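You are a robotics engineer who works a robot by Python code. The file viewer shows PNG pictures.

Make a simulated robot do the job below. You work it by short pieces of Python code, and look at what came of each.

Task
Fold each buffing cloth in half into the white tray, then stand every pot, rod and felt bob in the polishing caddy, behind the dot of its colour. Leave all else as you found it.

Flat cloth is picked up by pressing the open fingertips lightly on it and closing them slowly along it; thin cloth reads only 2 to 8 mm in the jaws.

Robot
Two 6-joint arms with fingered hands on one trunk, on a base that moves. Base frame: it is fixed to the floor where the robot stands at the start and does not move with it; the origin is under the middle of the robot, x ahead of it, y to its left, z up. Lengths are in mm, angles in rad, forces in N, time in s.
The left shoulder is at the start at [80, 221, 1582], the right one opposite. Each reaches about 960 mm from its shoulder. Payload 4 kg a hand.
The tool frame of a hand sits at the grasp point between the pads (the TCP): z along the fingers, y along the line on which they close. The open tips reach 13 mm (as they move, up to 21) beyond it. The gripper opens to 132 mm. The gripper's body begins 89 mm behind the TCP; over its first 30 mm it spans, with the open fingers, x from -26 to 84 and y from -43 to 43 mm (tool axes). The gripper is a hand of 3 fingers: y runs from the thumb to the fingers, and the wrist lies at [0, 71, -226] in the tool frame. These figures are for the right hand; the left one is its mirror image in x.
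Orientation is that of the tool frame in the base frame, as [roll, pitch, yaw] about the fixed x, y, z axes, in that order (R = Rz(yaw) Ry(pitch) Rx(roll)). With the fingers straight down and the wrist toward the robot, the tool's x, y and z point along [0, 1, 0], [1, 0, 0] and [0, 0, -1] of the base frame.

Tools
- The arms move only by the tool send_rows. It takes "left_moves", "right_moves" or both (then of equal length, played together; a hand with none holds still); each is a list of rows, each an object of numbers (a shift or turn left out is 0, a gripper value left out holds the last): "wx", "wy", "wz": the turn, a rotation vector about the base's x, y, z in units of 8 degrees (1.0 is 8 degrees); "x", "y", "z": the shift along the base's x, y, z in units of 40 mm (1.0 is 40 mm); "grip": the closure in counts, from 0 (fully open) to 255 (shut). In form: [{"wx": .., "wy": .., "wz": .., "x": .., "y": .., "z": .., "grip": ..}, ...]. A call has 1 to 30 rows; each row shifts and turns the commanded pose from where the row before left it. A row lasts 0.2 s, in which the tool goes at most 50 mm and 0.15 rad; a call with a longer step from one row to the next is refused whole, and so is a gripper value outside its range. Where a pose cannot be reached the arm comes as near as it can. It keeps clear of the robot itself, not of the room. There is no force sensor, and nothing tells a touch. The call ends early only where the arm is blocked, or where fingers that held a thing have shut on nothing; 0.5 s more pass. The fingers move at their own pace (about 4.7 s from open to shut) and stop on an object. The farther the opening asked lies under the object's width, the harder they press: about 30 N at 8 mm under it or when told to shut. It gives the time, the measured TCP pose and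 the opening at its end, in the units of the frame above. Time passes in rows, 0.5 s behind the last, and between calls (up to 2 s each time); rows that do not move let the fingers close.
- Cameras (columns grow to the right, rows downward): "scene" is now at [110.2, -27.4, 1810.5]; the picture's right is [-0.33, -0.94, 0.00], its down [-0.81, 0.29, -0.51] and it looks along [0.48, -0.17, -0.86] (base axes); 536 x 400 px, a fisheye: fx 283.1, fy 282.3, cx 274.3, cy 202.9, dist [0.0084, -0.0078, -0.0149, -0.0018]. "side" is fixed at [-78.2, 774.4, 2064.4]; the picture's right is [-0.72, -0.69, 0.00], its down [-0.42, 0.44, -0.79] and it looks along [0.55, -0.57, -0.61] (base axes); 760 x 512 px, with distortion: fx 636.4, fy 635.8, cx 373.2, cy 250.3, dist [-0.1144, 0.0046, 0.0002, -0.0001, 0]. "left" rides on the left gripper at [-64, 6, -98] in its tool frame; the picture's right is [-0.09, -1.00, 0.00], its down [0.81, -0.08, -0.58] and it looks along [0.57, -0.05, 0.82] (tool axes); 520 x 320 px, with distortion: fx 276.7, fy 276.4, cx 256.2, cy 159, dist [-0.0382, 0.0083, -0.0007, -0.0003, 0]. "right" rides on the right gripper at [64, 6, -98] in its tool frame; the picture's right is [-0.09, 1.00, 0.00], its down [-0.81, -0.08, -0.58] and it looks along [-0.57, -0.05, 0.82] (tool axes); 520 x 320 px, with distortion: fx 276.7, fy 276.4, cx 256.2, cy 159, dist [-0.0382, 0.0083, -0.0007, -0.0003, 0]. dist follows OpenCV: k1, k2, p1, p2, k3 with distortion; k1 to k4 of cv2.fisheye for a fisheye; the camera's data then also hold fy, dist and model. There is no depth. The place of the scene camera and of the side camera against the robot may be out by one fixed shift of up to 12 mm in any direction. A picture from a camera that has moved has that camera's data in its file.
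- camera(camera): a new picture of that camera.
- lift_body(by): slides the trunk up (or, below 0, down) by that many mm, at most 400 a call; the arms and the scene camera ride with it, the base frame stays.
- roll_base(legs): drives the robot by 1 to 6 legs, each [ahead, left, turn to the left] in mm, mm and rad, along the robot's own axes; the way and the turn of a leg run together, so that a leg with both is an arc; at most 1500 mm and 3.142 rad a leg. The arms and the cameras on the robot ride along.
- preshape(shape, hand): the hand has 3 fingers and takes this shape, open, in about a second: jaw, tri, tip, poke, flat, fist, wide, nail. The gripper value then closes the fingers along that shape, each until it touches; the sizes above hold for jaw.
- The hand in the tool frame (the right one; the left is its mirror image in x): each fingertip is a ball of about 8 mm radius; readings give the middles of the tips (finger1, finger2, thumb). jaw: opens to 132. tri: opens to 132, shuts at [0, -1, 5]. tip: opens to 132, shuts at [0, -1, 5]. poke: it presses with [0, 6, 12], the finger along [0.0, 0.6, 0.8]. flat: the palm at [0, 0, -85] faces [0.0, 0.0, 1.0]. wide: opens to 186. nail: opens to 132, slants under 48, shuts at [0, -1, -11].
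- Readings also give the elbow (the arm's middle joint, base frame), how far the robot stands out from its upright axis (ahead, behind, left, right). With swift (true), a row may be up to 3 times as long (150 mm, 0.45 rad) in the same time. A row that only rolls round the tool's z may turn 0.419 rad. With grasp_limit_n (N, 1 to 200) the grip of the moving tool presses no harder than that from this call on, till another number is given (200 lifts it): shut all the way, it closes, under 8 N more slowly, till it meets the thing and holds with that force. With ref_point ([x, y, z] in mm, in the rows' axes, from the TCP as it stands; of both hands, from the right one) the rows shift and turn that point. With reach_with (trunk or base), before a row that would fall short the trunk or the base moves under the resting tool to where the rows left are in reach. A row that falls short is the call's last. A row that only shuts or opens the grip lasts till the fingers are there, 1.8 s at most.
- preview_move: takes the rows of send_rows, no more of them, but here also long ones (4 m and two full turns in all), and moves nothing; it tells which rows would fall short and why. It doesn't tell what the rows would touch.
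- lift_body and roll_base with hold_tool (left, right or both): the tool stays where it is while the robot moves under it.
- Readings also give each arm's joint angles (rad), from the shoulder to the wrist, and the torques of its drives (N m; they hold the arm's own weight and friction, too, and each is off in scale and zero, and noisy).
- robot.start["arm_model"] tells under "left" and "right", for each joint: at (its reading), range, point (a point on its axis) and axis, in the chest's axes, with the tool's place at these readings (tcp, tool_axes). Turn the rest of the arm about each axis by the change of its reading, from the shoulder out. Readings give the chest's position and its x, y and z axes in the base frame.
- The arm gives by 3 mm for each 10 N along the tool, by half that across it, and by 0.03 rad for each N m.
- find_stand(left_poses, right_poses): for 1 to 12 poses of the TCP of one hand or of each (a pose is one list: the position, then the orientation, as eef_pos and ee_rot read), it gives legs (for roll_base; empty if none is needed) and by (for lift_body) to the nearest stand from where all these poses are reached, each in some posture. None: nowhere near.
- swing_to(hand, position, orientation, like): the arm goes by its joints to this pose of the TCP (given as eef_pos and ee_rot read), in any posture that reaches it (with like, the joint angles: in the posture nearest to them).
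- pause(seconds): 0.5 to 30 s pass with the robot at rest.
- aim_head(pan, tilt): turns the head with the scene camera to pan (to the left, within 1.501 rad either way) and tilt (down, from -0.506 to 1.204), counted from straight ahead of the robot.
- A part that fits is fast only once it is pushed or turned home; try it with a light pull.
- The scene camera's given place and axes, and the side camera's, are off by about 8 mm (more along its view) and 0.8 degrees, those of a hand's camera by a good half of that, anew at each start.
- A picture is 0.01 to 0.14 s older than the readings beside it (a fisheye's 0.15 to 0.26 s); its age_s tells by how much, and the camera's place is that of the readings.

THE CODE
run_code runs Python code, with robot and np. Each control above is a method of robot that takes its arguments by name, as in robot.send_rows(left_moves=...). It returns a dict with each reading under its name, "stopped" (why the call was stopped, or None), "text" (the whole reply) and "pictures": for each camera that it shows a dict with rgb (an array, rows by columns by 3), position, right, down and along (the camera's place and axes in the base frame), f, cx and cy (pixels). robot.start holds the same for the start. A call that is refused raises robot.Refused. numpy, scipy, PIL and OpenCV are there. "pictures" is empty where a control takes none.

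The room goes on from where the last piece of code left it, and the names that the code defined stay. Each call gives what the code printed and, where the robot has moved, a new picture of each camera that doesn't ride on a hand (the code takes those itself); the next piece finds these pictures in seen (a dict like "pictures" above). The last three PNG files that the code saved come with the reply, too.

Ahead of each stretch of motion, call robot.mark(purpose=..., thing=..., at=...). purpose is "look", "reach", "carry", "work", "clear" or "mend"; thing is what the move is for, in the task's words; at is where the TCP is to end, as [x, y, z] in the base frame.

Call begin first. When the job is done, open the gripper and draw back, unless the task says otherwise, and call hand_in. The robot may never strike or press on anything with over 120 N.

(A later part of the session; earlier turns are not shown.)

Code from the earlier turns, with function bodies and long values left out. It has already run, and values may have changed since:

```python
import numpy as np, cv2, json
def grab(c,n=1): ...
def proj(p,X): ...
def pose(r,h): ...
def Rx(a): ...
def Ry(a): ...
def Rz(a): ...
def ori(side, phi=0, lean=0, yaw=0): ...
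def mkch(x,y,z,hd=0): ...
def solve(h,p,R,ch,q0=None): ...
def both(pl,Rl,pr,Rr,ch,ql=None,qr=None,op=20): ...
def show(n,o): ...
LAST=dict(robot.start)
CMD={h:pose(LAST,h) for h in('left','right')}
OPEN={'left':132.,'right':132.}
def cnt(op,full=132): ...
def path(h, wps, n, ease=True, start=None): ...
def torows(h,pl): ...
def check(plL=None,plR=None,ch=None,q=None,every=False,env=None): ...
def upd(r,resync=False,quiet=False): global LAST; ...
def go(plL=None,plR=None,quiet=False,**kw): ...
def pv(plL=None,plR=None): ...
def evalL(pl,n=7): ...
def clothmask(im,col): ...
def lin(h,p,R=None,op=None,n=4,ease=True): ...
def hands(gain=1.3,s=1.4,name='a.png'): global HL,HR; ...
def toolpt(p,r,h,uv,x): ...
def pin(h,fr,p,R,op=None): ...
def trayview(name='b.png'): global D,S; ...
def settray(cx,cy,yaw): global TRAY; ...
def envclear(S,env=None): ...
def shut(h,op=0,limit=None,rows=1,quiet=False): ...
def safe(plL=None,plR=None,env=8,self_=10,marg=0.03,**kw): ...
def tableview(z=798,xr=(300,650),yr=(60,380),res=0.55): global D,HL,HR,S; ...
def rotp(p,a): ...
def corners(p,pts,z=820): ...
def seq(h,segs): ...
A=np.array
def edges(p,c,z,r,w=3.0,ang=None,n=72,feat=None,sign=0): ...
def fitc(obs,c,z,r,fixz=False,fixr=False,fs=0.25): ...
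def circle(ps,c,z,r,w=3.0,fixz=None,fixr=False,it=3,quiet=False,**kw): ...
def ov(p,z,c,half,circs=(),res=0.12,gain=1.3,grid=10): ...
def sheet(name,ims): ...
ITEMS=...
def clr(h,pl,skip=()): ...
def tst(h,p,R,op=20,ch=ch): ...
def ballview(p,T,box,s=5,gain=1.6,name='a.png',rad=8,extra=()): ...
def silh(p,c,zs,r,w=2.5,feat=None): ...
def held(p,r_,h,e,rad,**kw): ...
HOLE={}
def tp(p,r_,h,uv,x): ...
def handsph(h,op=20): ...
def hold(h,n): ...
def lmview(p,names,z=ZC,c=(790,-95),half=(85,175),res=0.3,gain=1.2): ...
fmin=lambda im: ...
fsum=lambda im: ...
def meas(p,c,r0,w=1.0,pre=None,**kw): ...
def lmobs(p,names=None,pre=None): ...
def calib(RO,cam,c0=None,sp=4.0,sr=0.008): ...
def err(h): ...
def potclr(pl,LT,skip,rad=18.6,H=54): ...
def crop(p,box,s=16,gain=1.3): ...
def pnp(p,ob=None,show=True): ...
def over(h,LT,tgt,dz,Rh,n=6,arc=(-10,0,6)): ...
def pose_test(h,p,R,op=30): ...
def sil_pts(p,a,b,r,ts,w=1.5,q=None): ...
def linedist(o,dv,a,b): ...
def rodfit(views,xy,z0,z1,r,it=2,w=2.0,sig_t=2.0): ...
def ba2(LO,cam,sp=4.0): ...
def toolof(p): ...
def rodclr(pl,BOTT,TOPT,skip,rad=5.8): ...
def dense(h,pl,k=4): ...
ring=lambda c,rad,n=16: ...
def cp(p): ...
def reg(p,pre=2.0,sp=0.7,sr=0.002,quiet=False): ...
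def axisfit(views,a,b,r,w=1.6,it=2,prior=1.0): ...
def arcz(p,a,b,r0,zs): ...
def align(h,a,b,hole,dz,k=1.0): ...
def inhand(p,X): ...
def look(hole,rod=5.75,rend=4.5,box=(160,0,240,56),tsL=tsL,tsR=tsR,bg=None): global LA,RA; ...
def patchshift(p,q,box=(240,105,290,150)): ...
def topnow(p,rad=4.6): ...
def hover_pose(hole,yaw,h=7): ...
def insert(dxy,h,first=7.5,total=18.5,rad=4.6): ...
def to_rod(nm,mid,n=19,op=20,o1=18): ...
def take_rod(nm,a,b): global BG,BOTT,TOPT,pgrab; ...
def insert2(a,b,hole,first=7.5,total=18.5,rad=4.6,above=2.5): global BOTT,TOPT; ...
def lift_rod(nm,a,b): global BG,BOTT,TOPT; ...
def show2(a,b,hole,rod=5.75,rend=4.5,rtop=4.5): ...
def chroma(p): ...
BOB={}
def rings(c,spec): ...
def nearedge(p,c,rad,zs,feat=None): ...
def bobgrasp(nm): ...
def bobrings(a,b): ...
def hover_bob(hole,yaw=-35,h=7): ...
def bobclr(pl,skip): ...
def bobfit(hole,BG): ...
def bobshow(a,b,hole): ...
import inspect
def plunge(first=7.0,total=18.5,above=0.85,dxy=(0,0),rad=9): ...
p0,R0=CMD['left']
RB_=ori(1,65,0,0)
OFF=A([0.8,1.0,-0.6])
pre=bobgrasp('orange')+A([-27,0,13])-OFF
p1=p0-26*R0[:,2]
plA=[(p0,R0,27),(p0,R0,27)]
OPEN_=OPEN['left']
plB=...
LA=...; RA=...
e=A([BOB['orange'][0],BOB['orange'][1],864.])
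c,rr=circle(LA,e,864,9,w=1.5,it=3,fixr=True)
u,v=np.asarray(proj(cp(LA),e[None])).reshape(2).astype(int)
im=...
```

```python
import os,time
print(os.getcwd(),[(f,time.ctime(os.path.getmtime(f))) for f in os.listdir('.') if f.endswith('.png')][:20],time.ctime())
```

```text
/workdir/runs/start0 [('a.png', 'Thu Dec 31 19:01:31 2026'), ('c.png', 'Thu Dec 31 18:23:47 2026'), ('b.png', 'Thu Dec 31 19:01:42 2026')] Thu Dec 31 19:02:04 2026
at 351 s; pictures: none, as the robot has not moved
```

View /workdir/runs/start0/b.png

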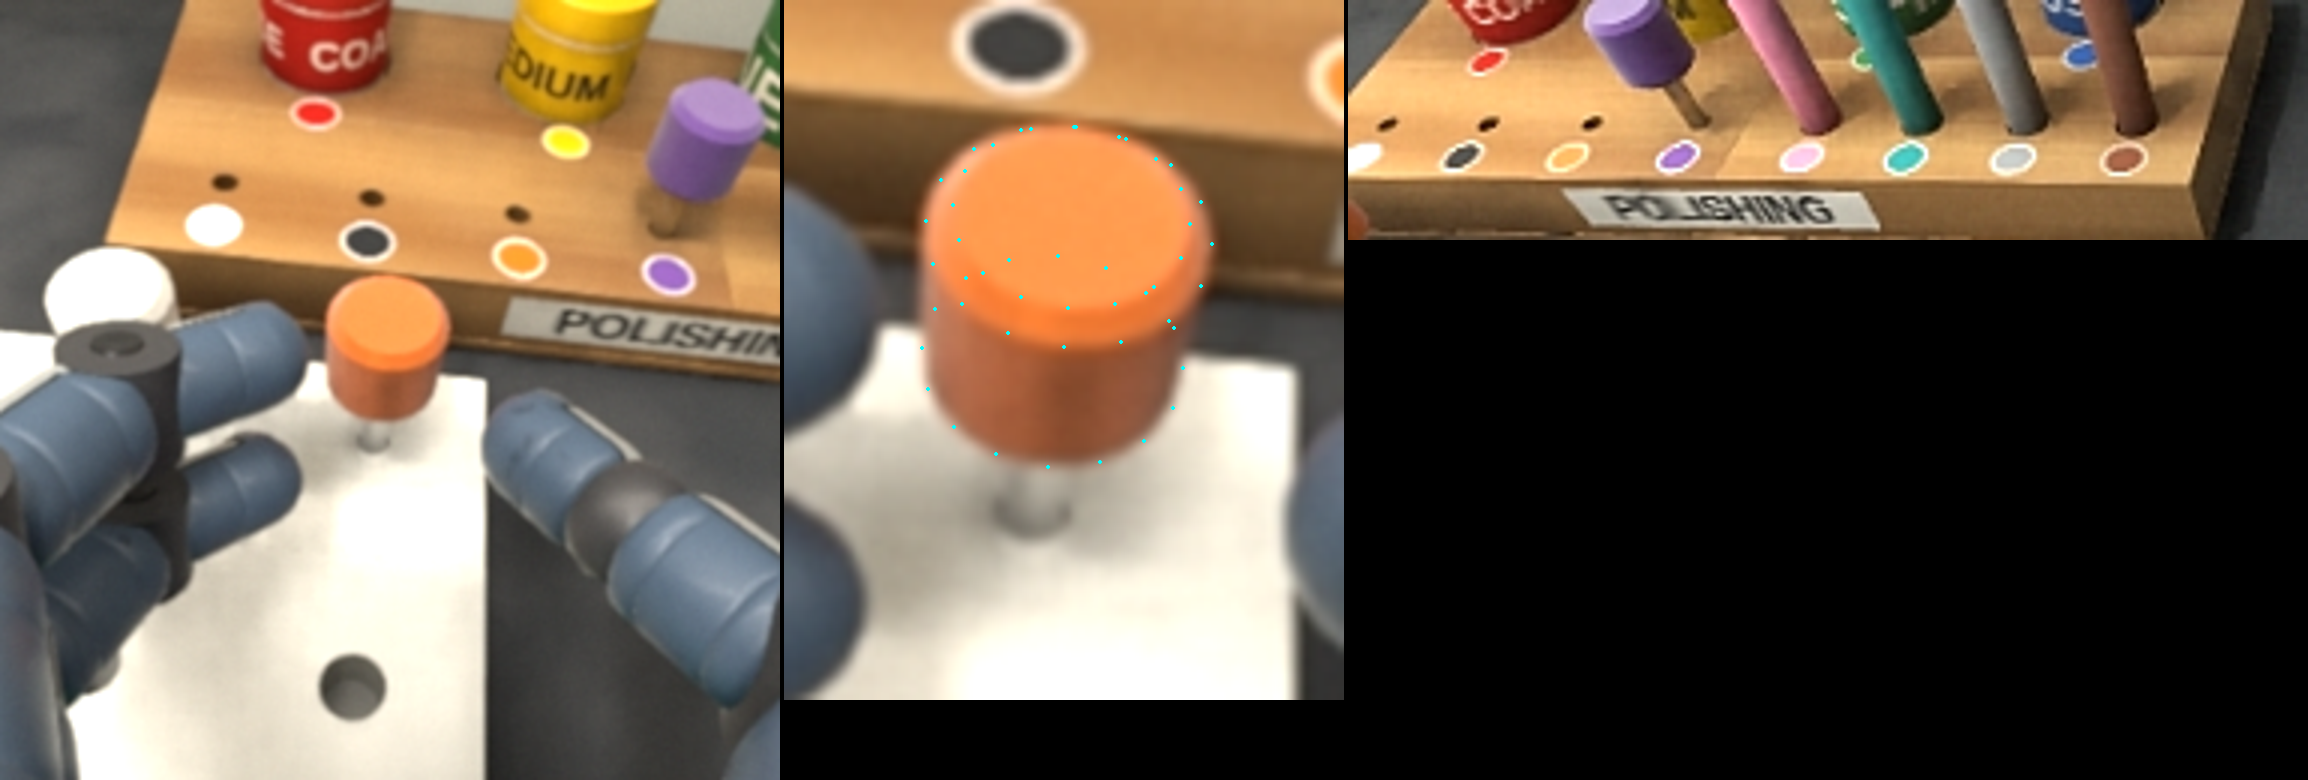

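View /workdir/runs/start0/a.png

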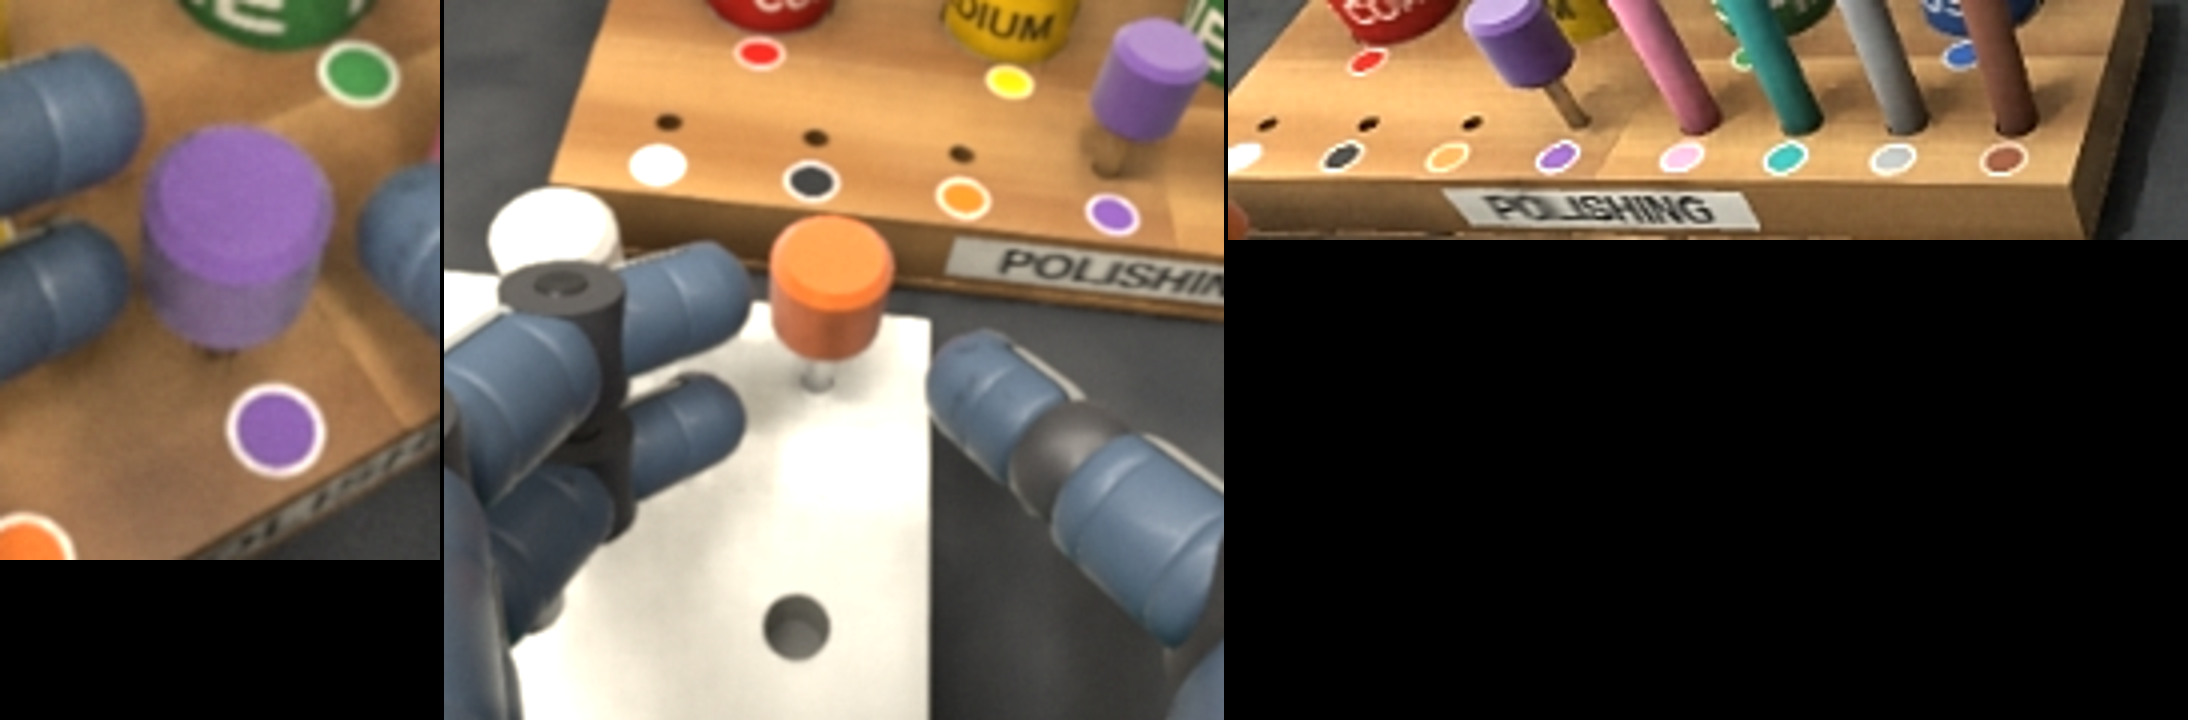

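```python
BOB['orange']=c.copy()
Lr=dict(LA); reg(Lr)
cpur,_=circle([Lr],HOLE['purple'],865,9,w=2,it=3,fixr=True); 
for z in (863,864,865,866,867):
    cc,_=circle(Lr,HOLE['purple'],z,9,w=2,it=3,fixr=True,quiet=True); print(z,(cc-HOLE['purple'])[:2].round(2))
pg=bobgrasp('orange')-A([1.1,1.0,-0.9])
pl=seq('left',[([(1,pg,RB_,28)],3)])
print(clr('left',pl,skip=('borange',)))
if safe(pl):
    r=go(pl,None)
    LA=grab('left',6); P,R=pose(LAST,'left')
    c,rr=circle(LA,BOB['orange'],864,9,w=1.5,it=3,fixr=True); print('bob-TCP',(c-A([0,0,9.9])-P).round(2))
    sheet('a.png',[ballview(LA,[],(200,80,320,220),s=6,gain=1.4,extra=ring(c,9,16)+ring(c-[0,0,2.1],11,16),name=None)])
```

```text
reg left ['hwhite', 'dwhite', 'hblack', 'dblack', 'horange', 'dorange', 'dpurple', 'dpink', 'dteal', 'dgrey', 'dredW', 'dyellowW', 'dgreenW'] [-0.09  0.93  0.01] [0.02 0.11 0.09] rms px 0.11
circle [771.13 -87.52 865.  ] d 18.0 e 0.18 0.75 72
863 [-0.8   1.15]
864 [ 2.24 -1.16]
865 [ 0.8  -0.47]
866 [-0.68  0.25]
867 [-2.14  0.95]
(5.9, 'bwhite', 'sph', 8, 'row', 2)
{'eL': (14, 'rackb', 'row', 2), 'eR': (126, 'tab', 'row', 0), 'self': (211, 20, 16, 'row', 0), 'mL': (0.91, 'row', 0), 'mR': (0.24, 'row', 0), 'dq': (0.05, 1)} steps [(12, 0.0)]
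left [698.  -15.8 856.1] err [ 1.4  1.1 -0.9] [0.2 0.1 0.1] open 29.0 [[-11.6, 22.3, 4.2], [12.4, 21.7, 5.1], [0.4, -22.9, 4.5]]
right [ 558.7 -324.   926. ] err [-1.3  1.   1. ] [ 0.1 -0.1 -0. ] open 59.5 [[12.0, 37.6, 5.4], [-11.9, 37.2, 5.7], [0.4, -39.1, 4.0]]
t 352.2 stopped None chest [54.7, 31.9, 1328.7] base [52.1, 35.3, 0.002]
left noise 4.131752563548983
circle [702.34 -15.55 864.  ] d 18.0 e 0.21 0.71 72
bob-TCP [ 4.34  0.25 -2.  ]
at 352 s; pictures: scene, side, a.png
```

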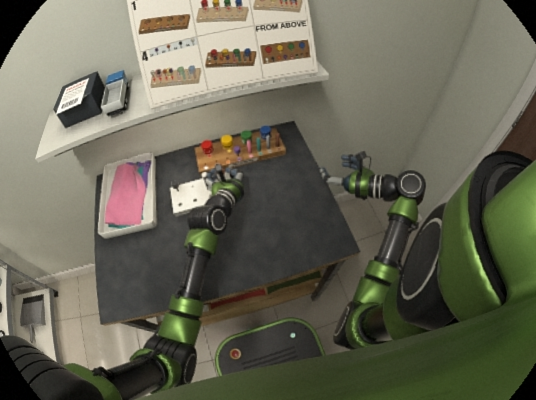

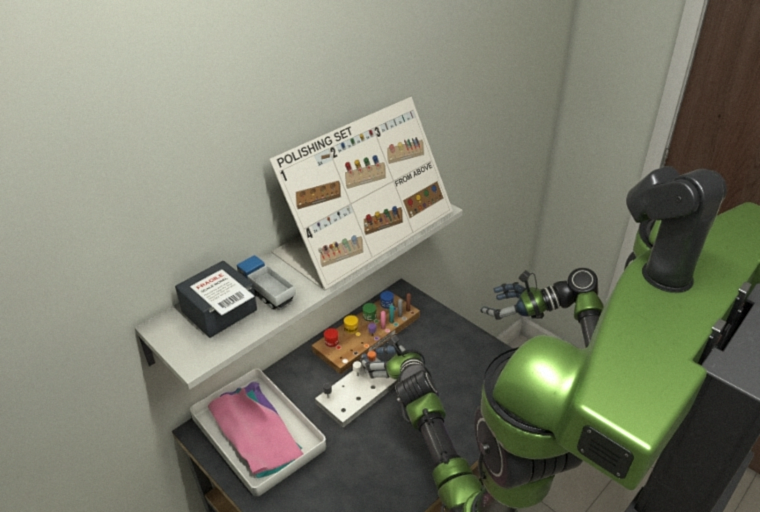

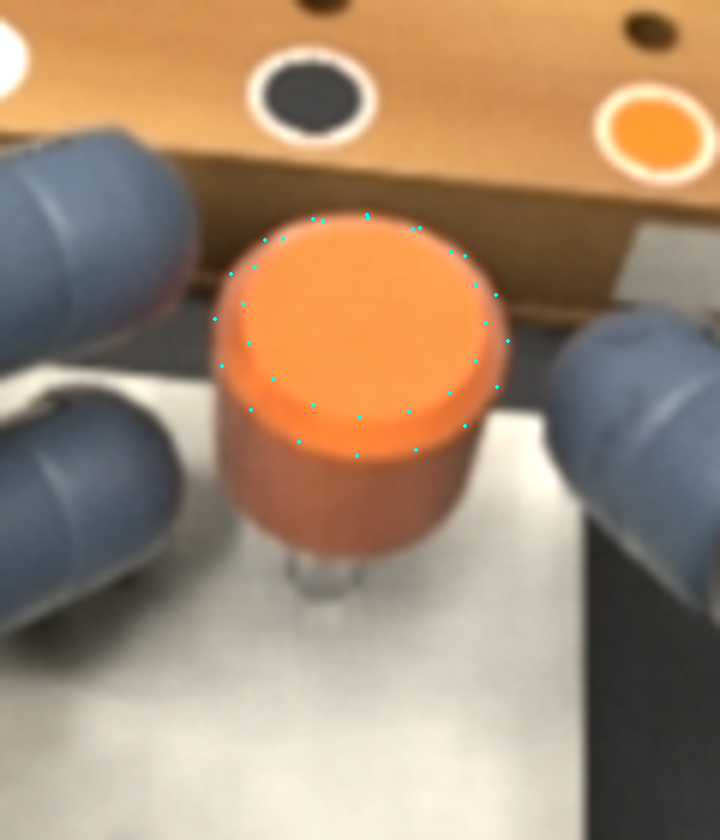

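```python
r=go([(pg,RB_,20),(pg,RB_,0)],None,grasp_limit_n=8)
LA=grab('left',6); P,R=pose(LAST,'left')
c2,rr=circle(LA,c,864,9,w=1.5,it=3,fixr=True); print('shift',(c2-c).round(2),'bob-TCP',(c2-A([0,0,9.9])-P).round(2))
sheet('a.png',[ballview(LA,[],(200,80,320,220),s=6,gain=1.4,extra=ring(c2,9,16)+ring(c2-[0,0,2.1],11,16)+ring(A([c2[0],c2[1],822.8]),3,10),name=None)])
```

```text
left [698.2 -16.5 855.8] err [ 1.6  0.4 -1.2] [0.2 0.2 0. ] open 22.0 [[-11.9, 17.6, 5.1], [12.3, 17.2, 3.8], [-0.5, -16.8, 3.2]]
right [ 558.9 -324.1  925.9] err [-1.1  0.9  0.9] [ 0.1 -0.1 -0. ] open 59.5 [[12.0, 37.6, 5.4], [-11.9, 37.2, 5.7], [0.4, -39.1, 4.0]]
t 353.4 stopped None chest [54.8, 31.8, 1328.7] base [52.1, 35.3, 0.002]
left noise 4.968249070040398
circle [702.47 -17.06 864.  ] d 18.0 e 0.19 0.79 72
shift [ 0.12 -1.51  0.  ] bob-TCP [ 4.27 -0.56 -1.7 ]
at 353 s; pictures: scene, side, a.png
```

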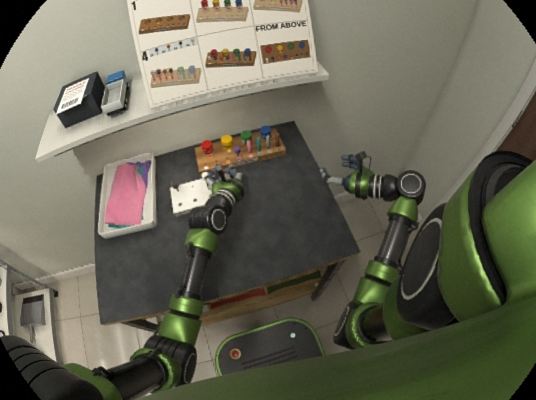

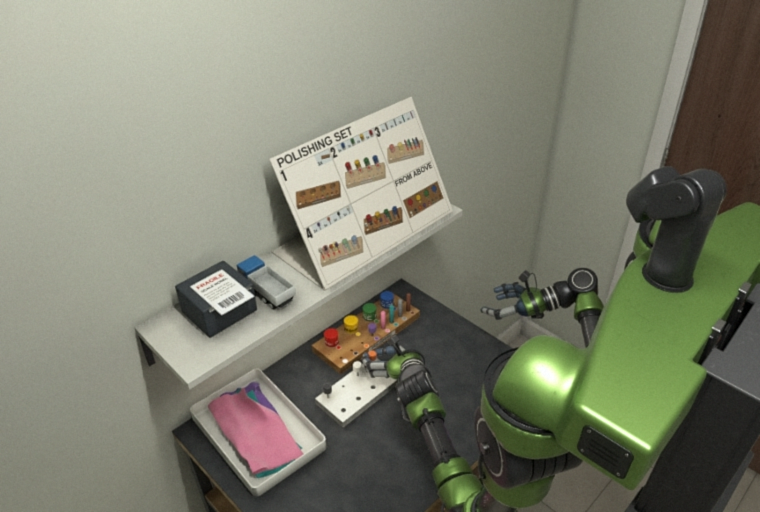

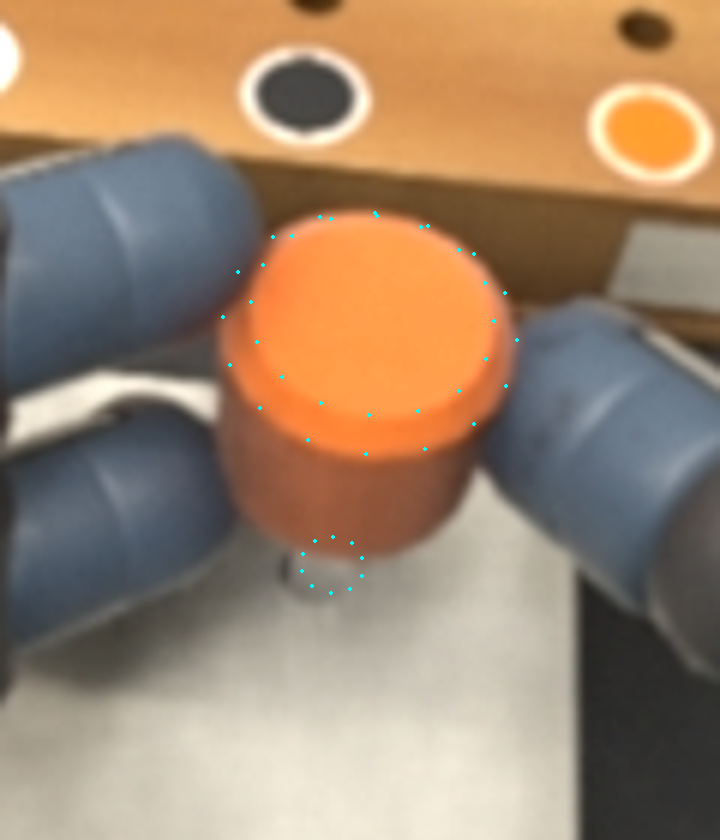

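```python
robot.mark(purpose='carry',thing='orange felt bob',at=[768,-47,860])
TOPT=(c2-P)@R; BOTT=(A([c[0],c[1],804.])-P)@R
pl=seq('left',[([(0.25,pg+A([0,0.4,6]),RB_,0),(1,pg+A([0,0.5,29]),RB_,0)],4)])
r=go(pl,None)
BG=grab('left',8); RA=grab('right',4); P,R=pose(LAST,'left'); ak=P+R@BOTT; bk=P+R@TOPT
print(ak,bk,topnow(BG,9))
sheet('a.png',[ballview(BG,[],(200,80,320,220),s=6,gain=1.3,extra=bobrings(ak,bk),name=None),ballview(BG,[],(235,165,275,205),s=18,gain=1.2,extra=ring(ak,2.2,10)+ring(ak+(bk-ak)*14/60,2.9,10),name=None),crop(RA,(0,0,60,120),s=6,gain=1.2)])
```

```text
left [697.9 -15.9 884.6] err [ 1.3  0.5 -1.4] [ 0.3  0.2 -0. ] open 21.5 [[-11.9, 17.6, 5.1], [11.8, 16.4, 5.3], [-0.5, -16.8, 3.2]]
right [ 558.8 -324.1  925.9] err [-1.2  0.9  0.9] [ 0.1 -0.1 -0. ] open 59.5 [[12.0, 37.6, 5.4], [-11.9, 37.2, 5.7], [0.4, -39.1, 4.0]]
t 354.8 stopped None chest [54.7, 31.8, 1328.6] base [52.1, 35.3, 0.002]
left noise 5.514702784190065
right noise 4.753920930506822
[702.04615256 -14.86636657 832.80175417] [702.16606475 -16.47765143 892.79909926] [-0.11  0.21]
at 355 s; pictures: scene, side, a.png
```

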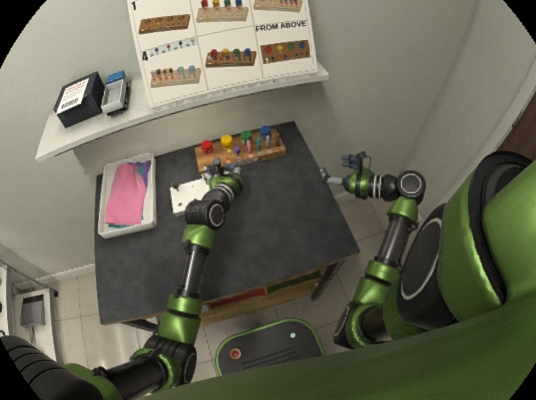

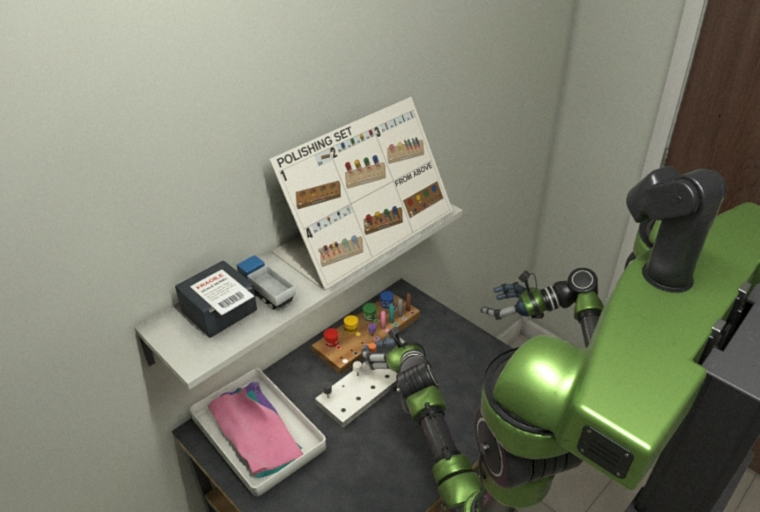

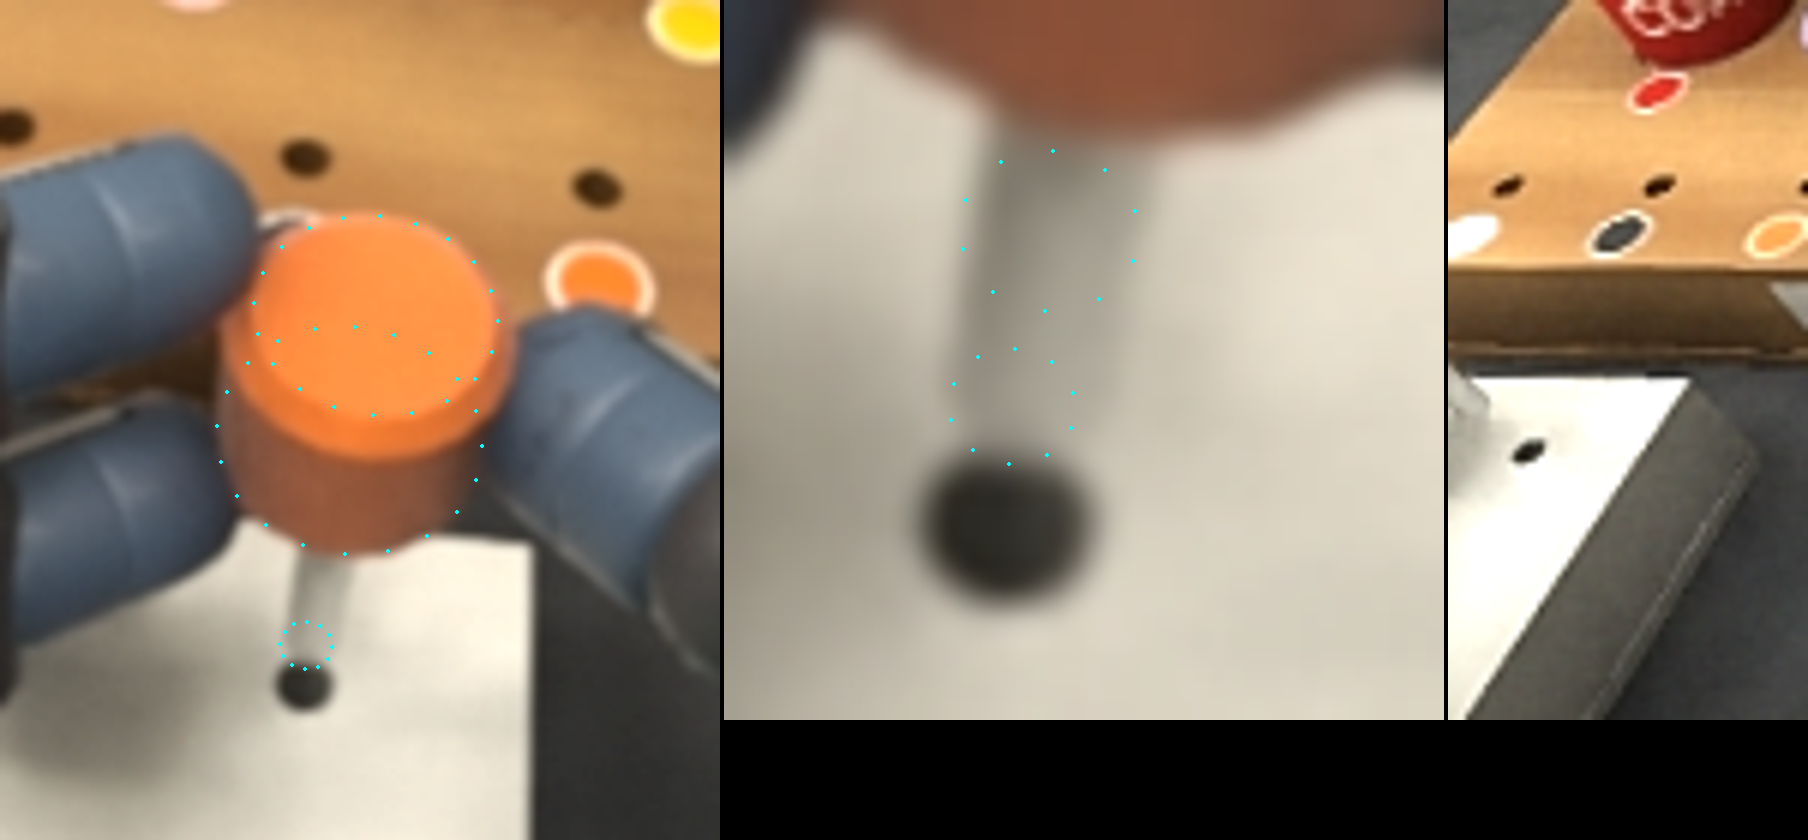

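```python
a,b=axisfit([(BG,np.linspace(0.06,0.45,12))],ak,bk,2.9,prior=0.1,w=1.4); print((a-ak).round(2),(b-bk).round(2))
BOTT=BOTT+A([0.1,-0.6,0])@R
ITEMS['bpurple'][3]=866; ITEMS.pop('borange',None)
hole=HOLE['orange']; ph,Rh=hover_bob(hole,h=4.5); ph=ph-A([1.1,0,0])
p0=CMD['left'][0]
pl=seq('left',[([(0.3,p0+A([14,-6,8]),None,0),(0.8,ph+A([-4,2,8]),Rh,0),(1,ph,Rh,0)],8)])
pl=seq('left',[([(0.3,p0+A([14,-6,8]),ori(1,65,0,-11),0),(0.85,ph+A([-3,1.5,7]),Rh,0),(1,ph,Rh,0)],8)])
print(ph,clr('left',pl),bobclr(pl,()),[round(float((q[0]+q[1]@BOTT)[2]),1) for q in pl])
if safe(pl):
    r=go(pl,None)
    LA=grab('left',6); RA=grab('right',6); reg(LA); reg(RA)
    a,b,ak,bk=bobfit(hole,BG); bobshow(ak,bk,hole); print(err('left'))
```

```text
bottom [701.98 -15.23 832.8 ] top [702.17 -16.41 892.8 ] d [5.71] e 0.08 [24]
[-0.06 -0.36  0.  ] [0.   0.07 0.  ]
[766.83417181 -47.22628719 884.63202369] (18.2, 'bpurple', 'sph', 12, 'row', 7) (4.8, 'caddy', 7) [837.4, 841.0, 842.2, 841.9, 841.3, 840.3, 837.7, 832.8]
{'eL': (35, 'caddy', 'row', 7), 'eR': (126, 'tab', 'row', 0), 'self': (220, 20, 16, 'row', 0), 'mL': (0.83, 'row', 6), 'mR': (0.23, 'row', 0), 'dq': (0.16, 2)} steps [(20, 0.118)]
left [768.  -46.2 883.4] err [ 1.2  1.  -1.2] [ 0.   0.3 -0.1] open 21.5 [[-11.9, 17.6, 5.1], [11.8, 16.4, 5.3], [-0.5, -16.8, 3.2]]
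right [ 558.8 -324.   925.9] err [-1.2  1.   0.9] [ 0.1 -0.1 -0. ] open 59.5 [[12.0, 37.6, 5.4], [-11.9, 37.2, 5.7], [0.4, -39.1, 4.0]]
t 356.8 stopped None chest [55.4, 31.9, 1328.7] base [52.1, 35.3, 0.002]
left noise 2.0639208586185216
right noise 4.528769227519744
reg left ['hblack', 'dblack', 'horange', 'dorange', 'hpink', 'dpink', 'dteal', 'dgrey', 'dbrown', 'dgreenW'] [0.42 0.51 0.12] [-0.    0.03  0.12] rms px 0.15
reg right ['hwhite', 'hblack', 'dblack', 'horange', 'dpink', 'hteal', 'dgrey'] [-0.14  0.44 -0.27] [-0.06 -0.01  0.07] rms px 0.15
kinematic [-0.18  0.65  4.18] [ 0.11  0.63 64.18] shoulder now/then [-0.19  0.01] [-0.16  0.03]
bottom [771.52 -48.52 831.71] top [771.71 -48.51 891.72] d [5.7  5.94] e 0.06 [24, 16]
fit [-0.05  0.61  4.18] [ 0.14  0.62 64.18] end -1.850000000000004 -0.20000000000001705
[ 1.16582819  1.02628719 -1.23202369]
at 357 s; pictures: scene, side, a.png
```

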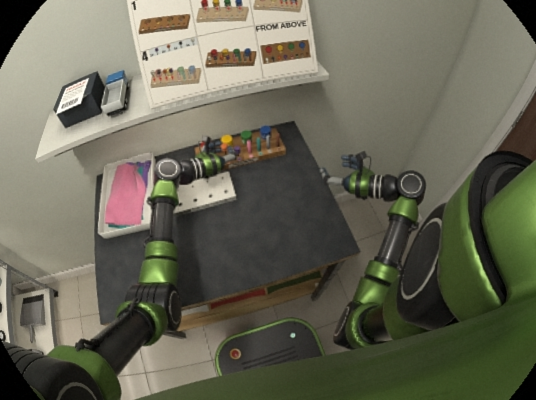

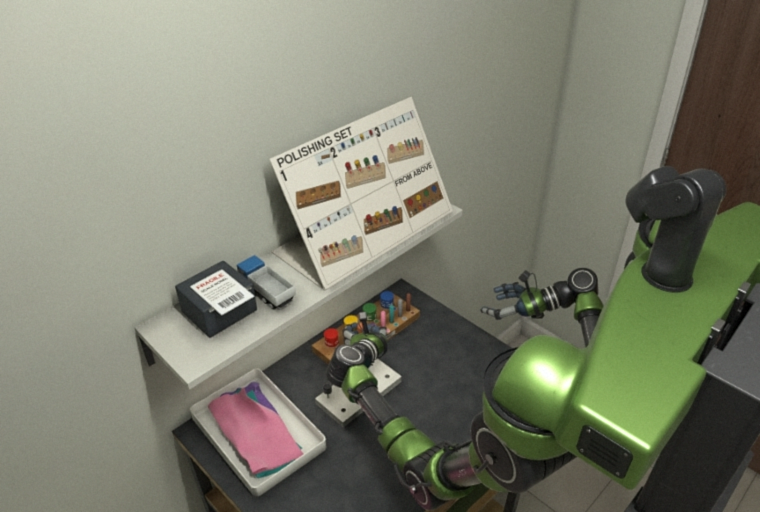

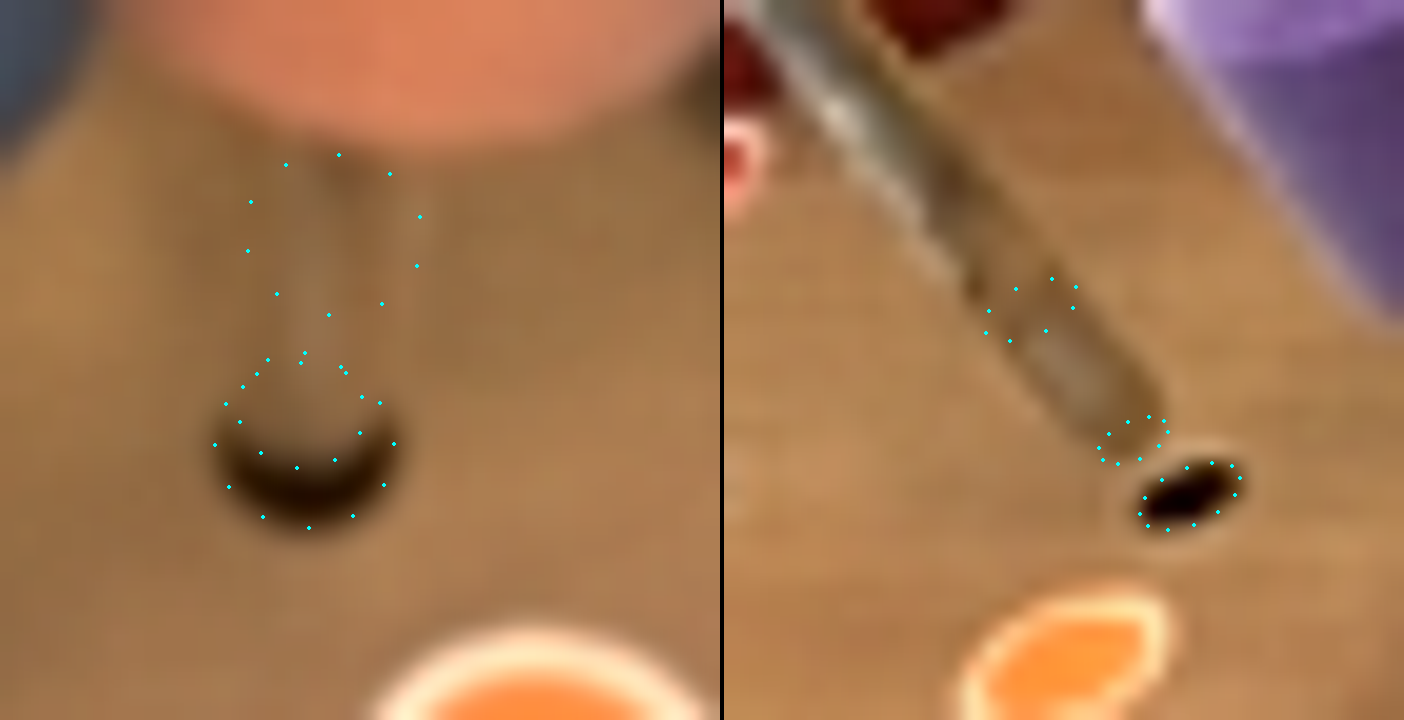

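```python
ok=plunge(first=7,total=21,above=4.2,dxy=(-0.2,-0.35)); print(ok)
```

```text
left noise 2.516365924701908
top in hand [ 0.05 -0.05] [ 0.14 -0.14] err [ 1.2  1.  -1.2] [ 1.6  0.7 -1.3] [-0.42, 21.28, -0.24, 7.78, 0.93, 0.27, -0.2]
left [767.7 -46.6 858.8] err [ 1.3  0.7 -0.6] [ 0.1  0.2 -0. ] open 21.2 [[-11.9, 17.6, 5.1], [11.8, 16.4, 5.3], [-0.5, -16.8, 3.2]]
right [ 558.9 -324.   925.9] err [-1.1  1.   0.9] [ 0.1 -0.1 -0. ] open 59.5 [[12.0, 37.6, 5.4], [-11.9, 37.2, 5.7], [0.4, -39.1, 4.0]]
t 359.1 stopped None chest [55.4, 31.9, 1328.7] base [52.1, 35.3, 0.002]
left noise 2.0956492870756196
right noise 4.2941905012080746
top in hand [ 0.21 -0.22] err [ 1.3  0.7 -0.6] [-0.21, 20.4, -1.33, 8.26, 0.9, 0.29, -0.19]
True
at 359 s; pictures: scene, side, a.png
```

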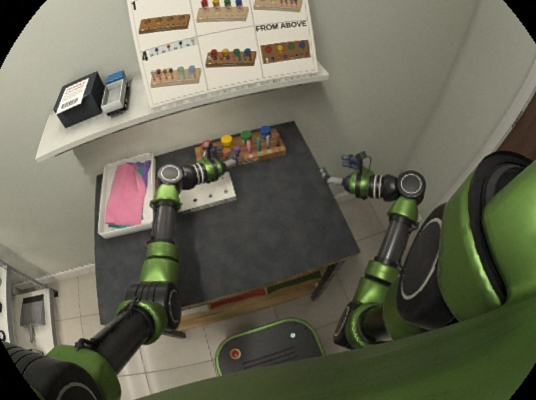

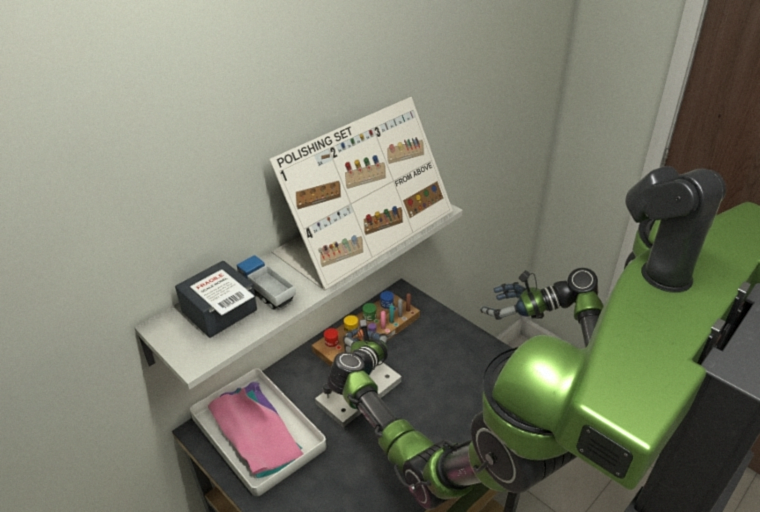

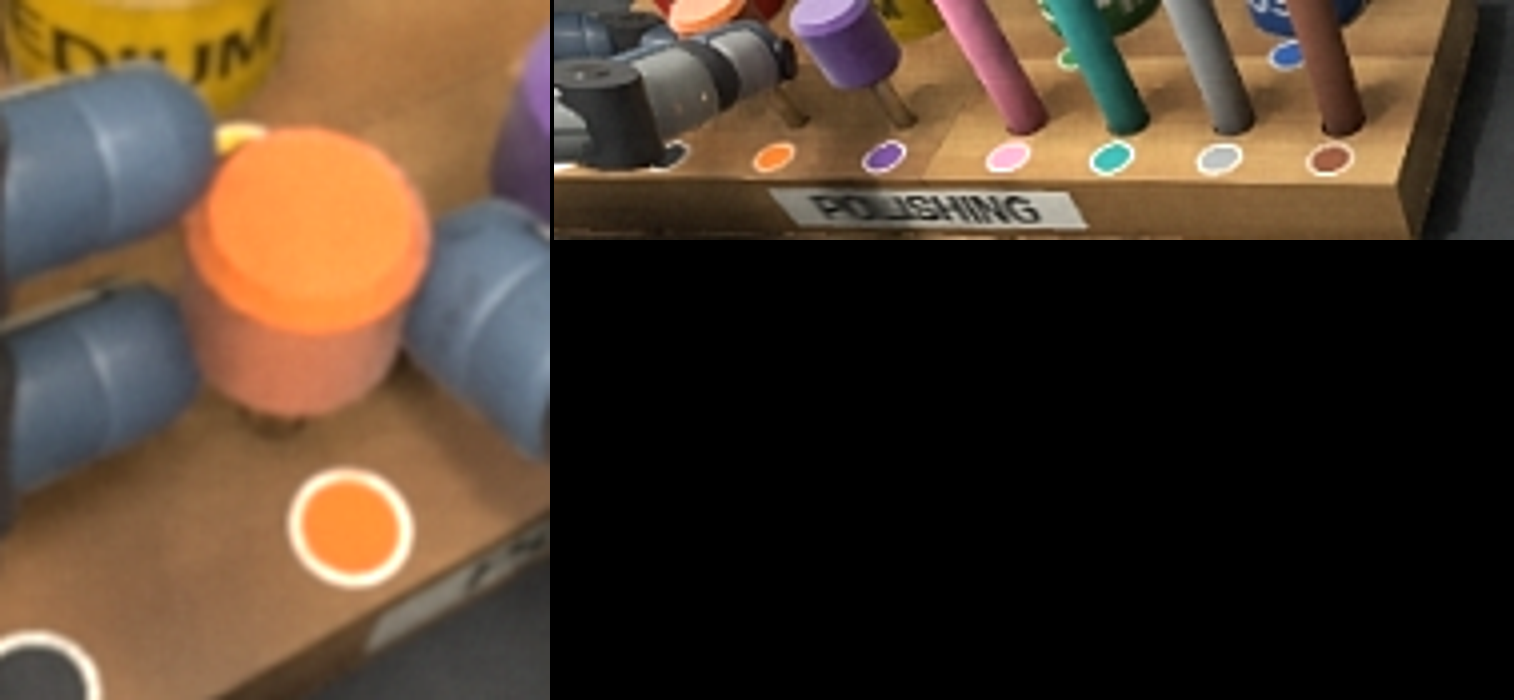

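```python
ITEMS['borange']=[HOLE['orange'][0],HOLE['orange'][1],11,866]
p0,R0=CMD['left']; OFF=A([1.2,1.0,-1.0])
pre=bobgrasp('black')+A([-27,0,13])-OFF
p1=p0-26*R0[:,2]
print('release',clr('left',[(p0,R0,27)],skip=('borange',)),clr('left',[(p0,R0,21)],skip=('borange',)))
OPEN_=OPEN['left']; OPEN['left']=27
plB=seq('left',[([(1,p1,R0,27)],2,False),([(0.25,A([718,-5,897.]),ori(1,65,0,-27),28),(0.55,A([682,55,897.]),ori(1,65,0,-13),28),(0.8,A([672,112,885.]),ori(1,65,0,-4),28),(1,pre,RB_,28)],9)])
OPEN['left']=OPEN_
for q in plB: print(q[0].round(0),clr('left',[q]))
okp=safe(plB)
```

```text
release (4.6, 'bpurple', 'sph', 12, 'row', 0) (5.8, 'bpurple', 'sph', 12, 'row', 0)
[757. -41. 865.] (4.4, 'borange', 'sph', 6, 'row', 0)
[747. -34. 870.] (9.8, 'bwhite', 'sph', 5, 'row', 0)
[739. -27. 882.] (14.7, 'bwhite', 'sph', 4, 'row', 0)
[727. -15. 894.] (20.4, 'bwhite', 'sph', 2, 'row', 0)
[712.   2. 897.] (13.7, 'bwhite', 'sph', 0, 'row', 0)
[694.  29. 897.] (11.5, 'bwhite', 'sph', 0, 'row', 0)
[681.  59. 897.] (24.6, 'bwhite', 'sph', 12, 'row', 0)
[674.  93. 891.] (19.7, 'bblack', 'sph', 0, 'row', 0)
[672. 116. 883.] (14.6, 'bblack', 'sph', 0, 'row', 0)
[672. 128. 876.] (17.4, 'bblack', 'sph', 0, 'row', 0)
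[674. 133. 870.] (15.9, 'bblack', 'sph', 6, 'row', 0)
{'eL': (15, 'caddy', 'row', 0), 'eR': (126, 'tab', 'row', 0), 'self': (240, 33, 32, 'row', 3), 'mL': (0.71, 'row', 8), 'mR': (0.23, 'row', 0), 'dq': (0.12, 3)} steps [(35, 0.109)]
at 359 s; pictures: scene, side
```

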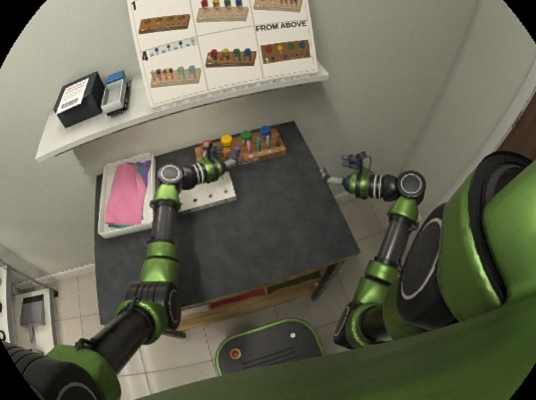

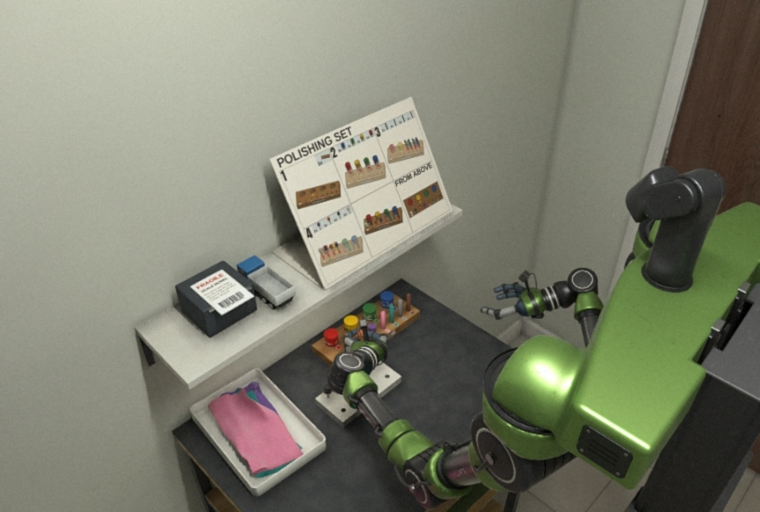

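```python
if okp:
    robot.mark(purpose='clear',thing='orange felt bob',at=list(p1.round()))
    r=go([(p0,R0,27)],None)
    if r['left_opening']>25:
        robot.mark(purpose='reach',thing='black felt bob',at=list(bobgrasp('black').round()))
        r=go(plB,None)
        LA=grab('left',8); RA=grab('right',4)
        e=A([BOB['black'][0],BOB['black'][1],864.])
        c,rr=circle(LA,e,864,9,w=1.5,it=3,fixr=True); print(c)
        u,v=np.asarray(proj(cp(LA),e[None])).reshape(2).astype(int)
        im=ballview(LA,[],(u-40,v-30,u+40,v+70),s=7,gain=2.2,extra=ring(c,9,16)+ring(c-[0,0,2.1],11,16)+ring(c-[0,0,18],11,16)+ring(A([c[0],c[1],822.8]),3.2,8),name=None)
        sheet('a.png',[crop(LA,(130,0,390,260),s=3,gain=1.5),im]); sheet('b.png',[crop(RA,(0,0,240,60),s=4,gain=1.2)])
```

```text
left [767.7 -46.6 858.6] err [ 1.3  0.7 -0.8] [ 0.1  0.2 -0. ] open 27.2 [[-11.9, 21.5, 4.9], [11.6, 21.1, 5.3], [-0.1, -21.6, 3.6]]
right [ 558.9 -324.   925.9] err [-1.1  1.   0.9] [ 0.1 -0.1 -0. ] open 59.5 [[12.0, 37.6, 5.4], [-11.9, 37.2, 5.7], [0.4, -39.1, 4.0]]
t 360.3 stopped None chest [55.4, 31.9, 1328.7] base [52.1, 35.3, 0.002]
left [674.6 134.  869.1] err [ 1.  1. -1.] [-0.2  0.2 -0.2] open 28.2 [[-11.6, 21.5, 4.5], [11.6, 21.1, 5.3], [-0.1, -23.4, 3.6]]
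right [ 558.9 -323.8  926. ] err [-1.1  1.2  1. ] [ 0.1 -0.1 -0. ] open 59.5 [[12.0, 37.6, 5.4], [-11.9, 37.2, 5.7], [0.4, -39.1, 4.0]]
t 363.1 stopped None chest [54.5, 32.3, 1328.7] base [52.1, 35.3, 0.002]
left noise 2.047752186182539
right noise 3.824896880352269
circle [705.64 134.5  864.  ] d 18.0 e 0.21 0.76 72
[705.644087   134.49818193 864.        ]
at 363 s; pictures: scene, side, a.png, b.png
```

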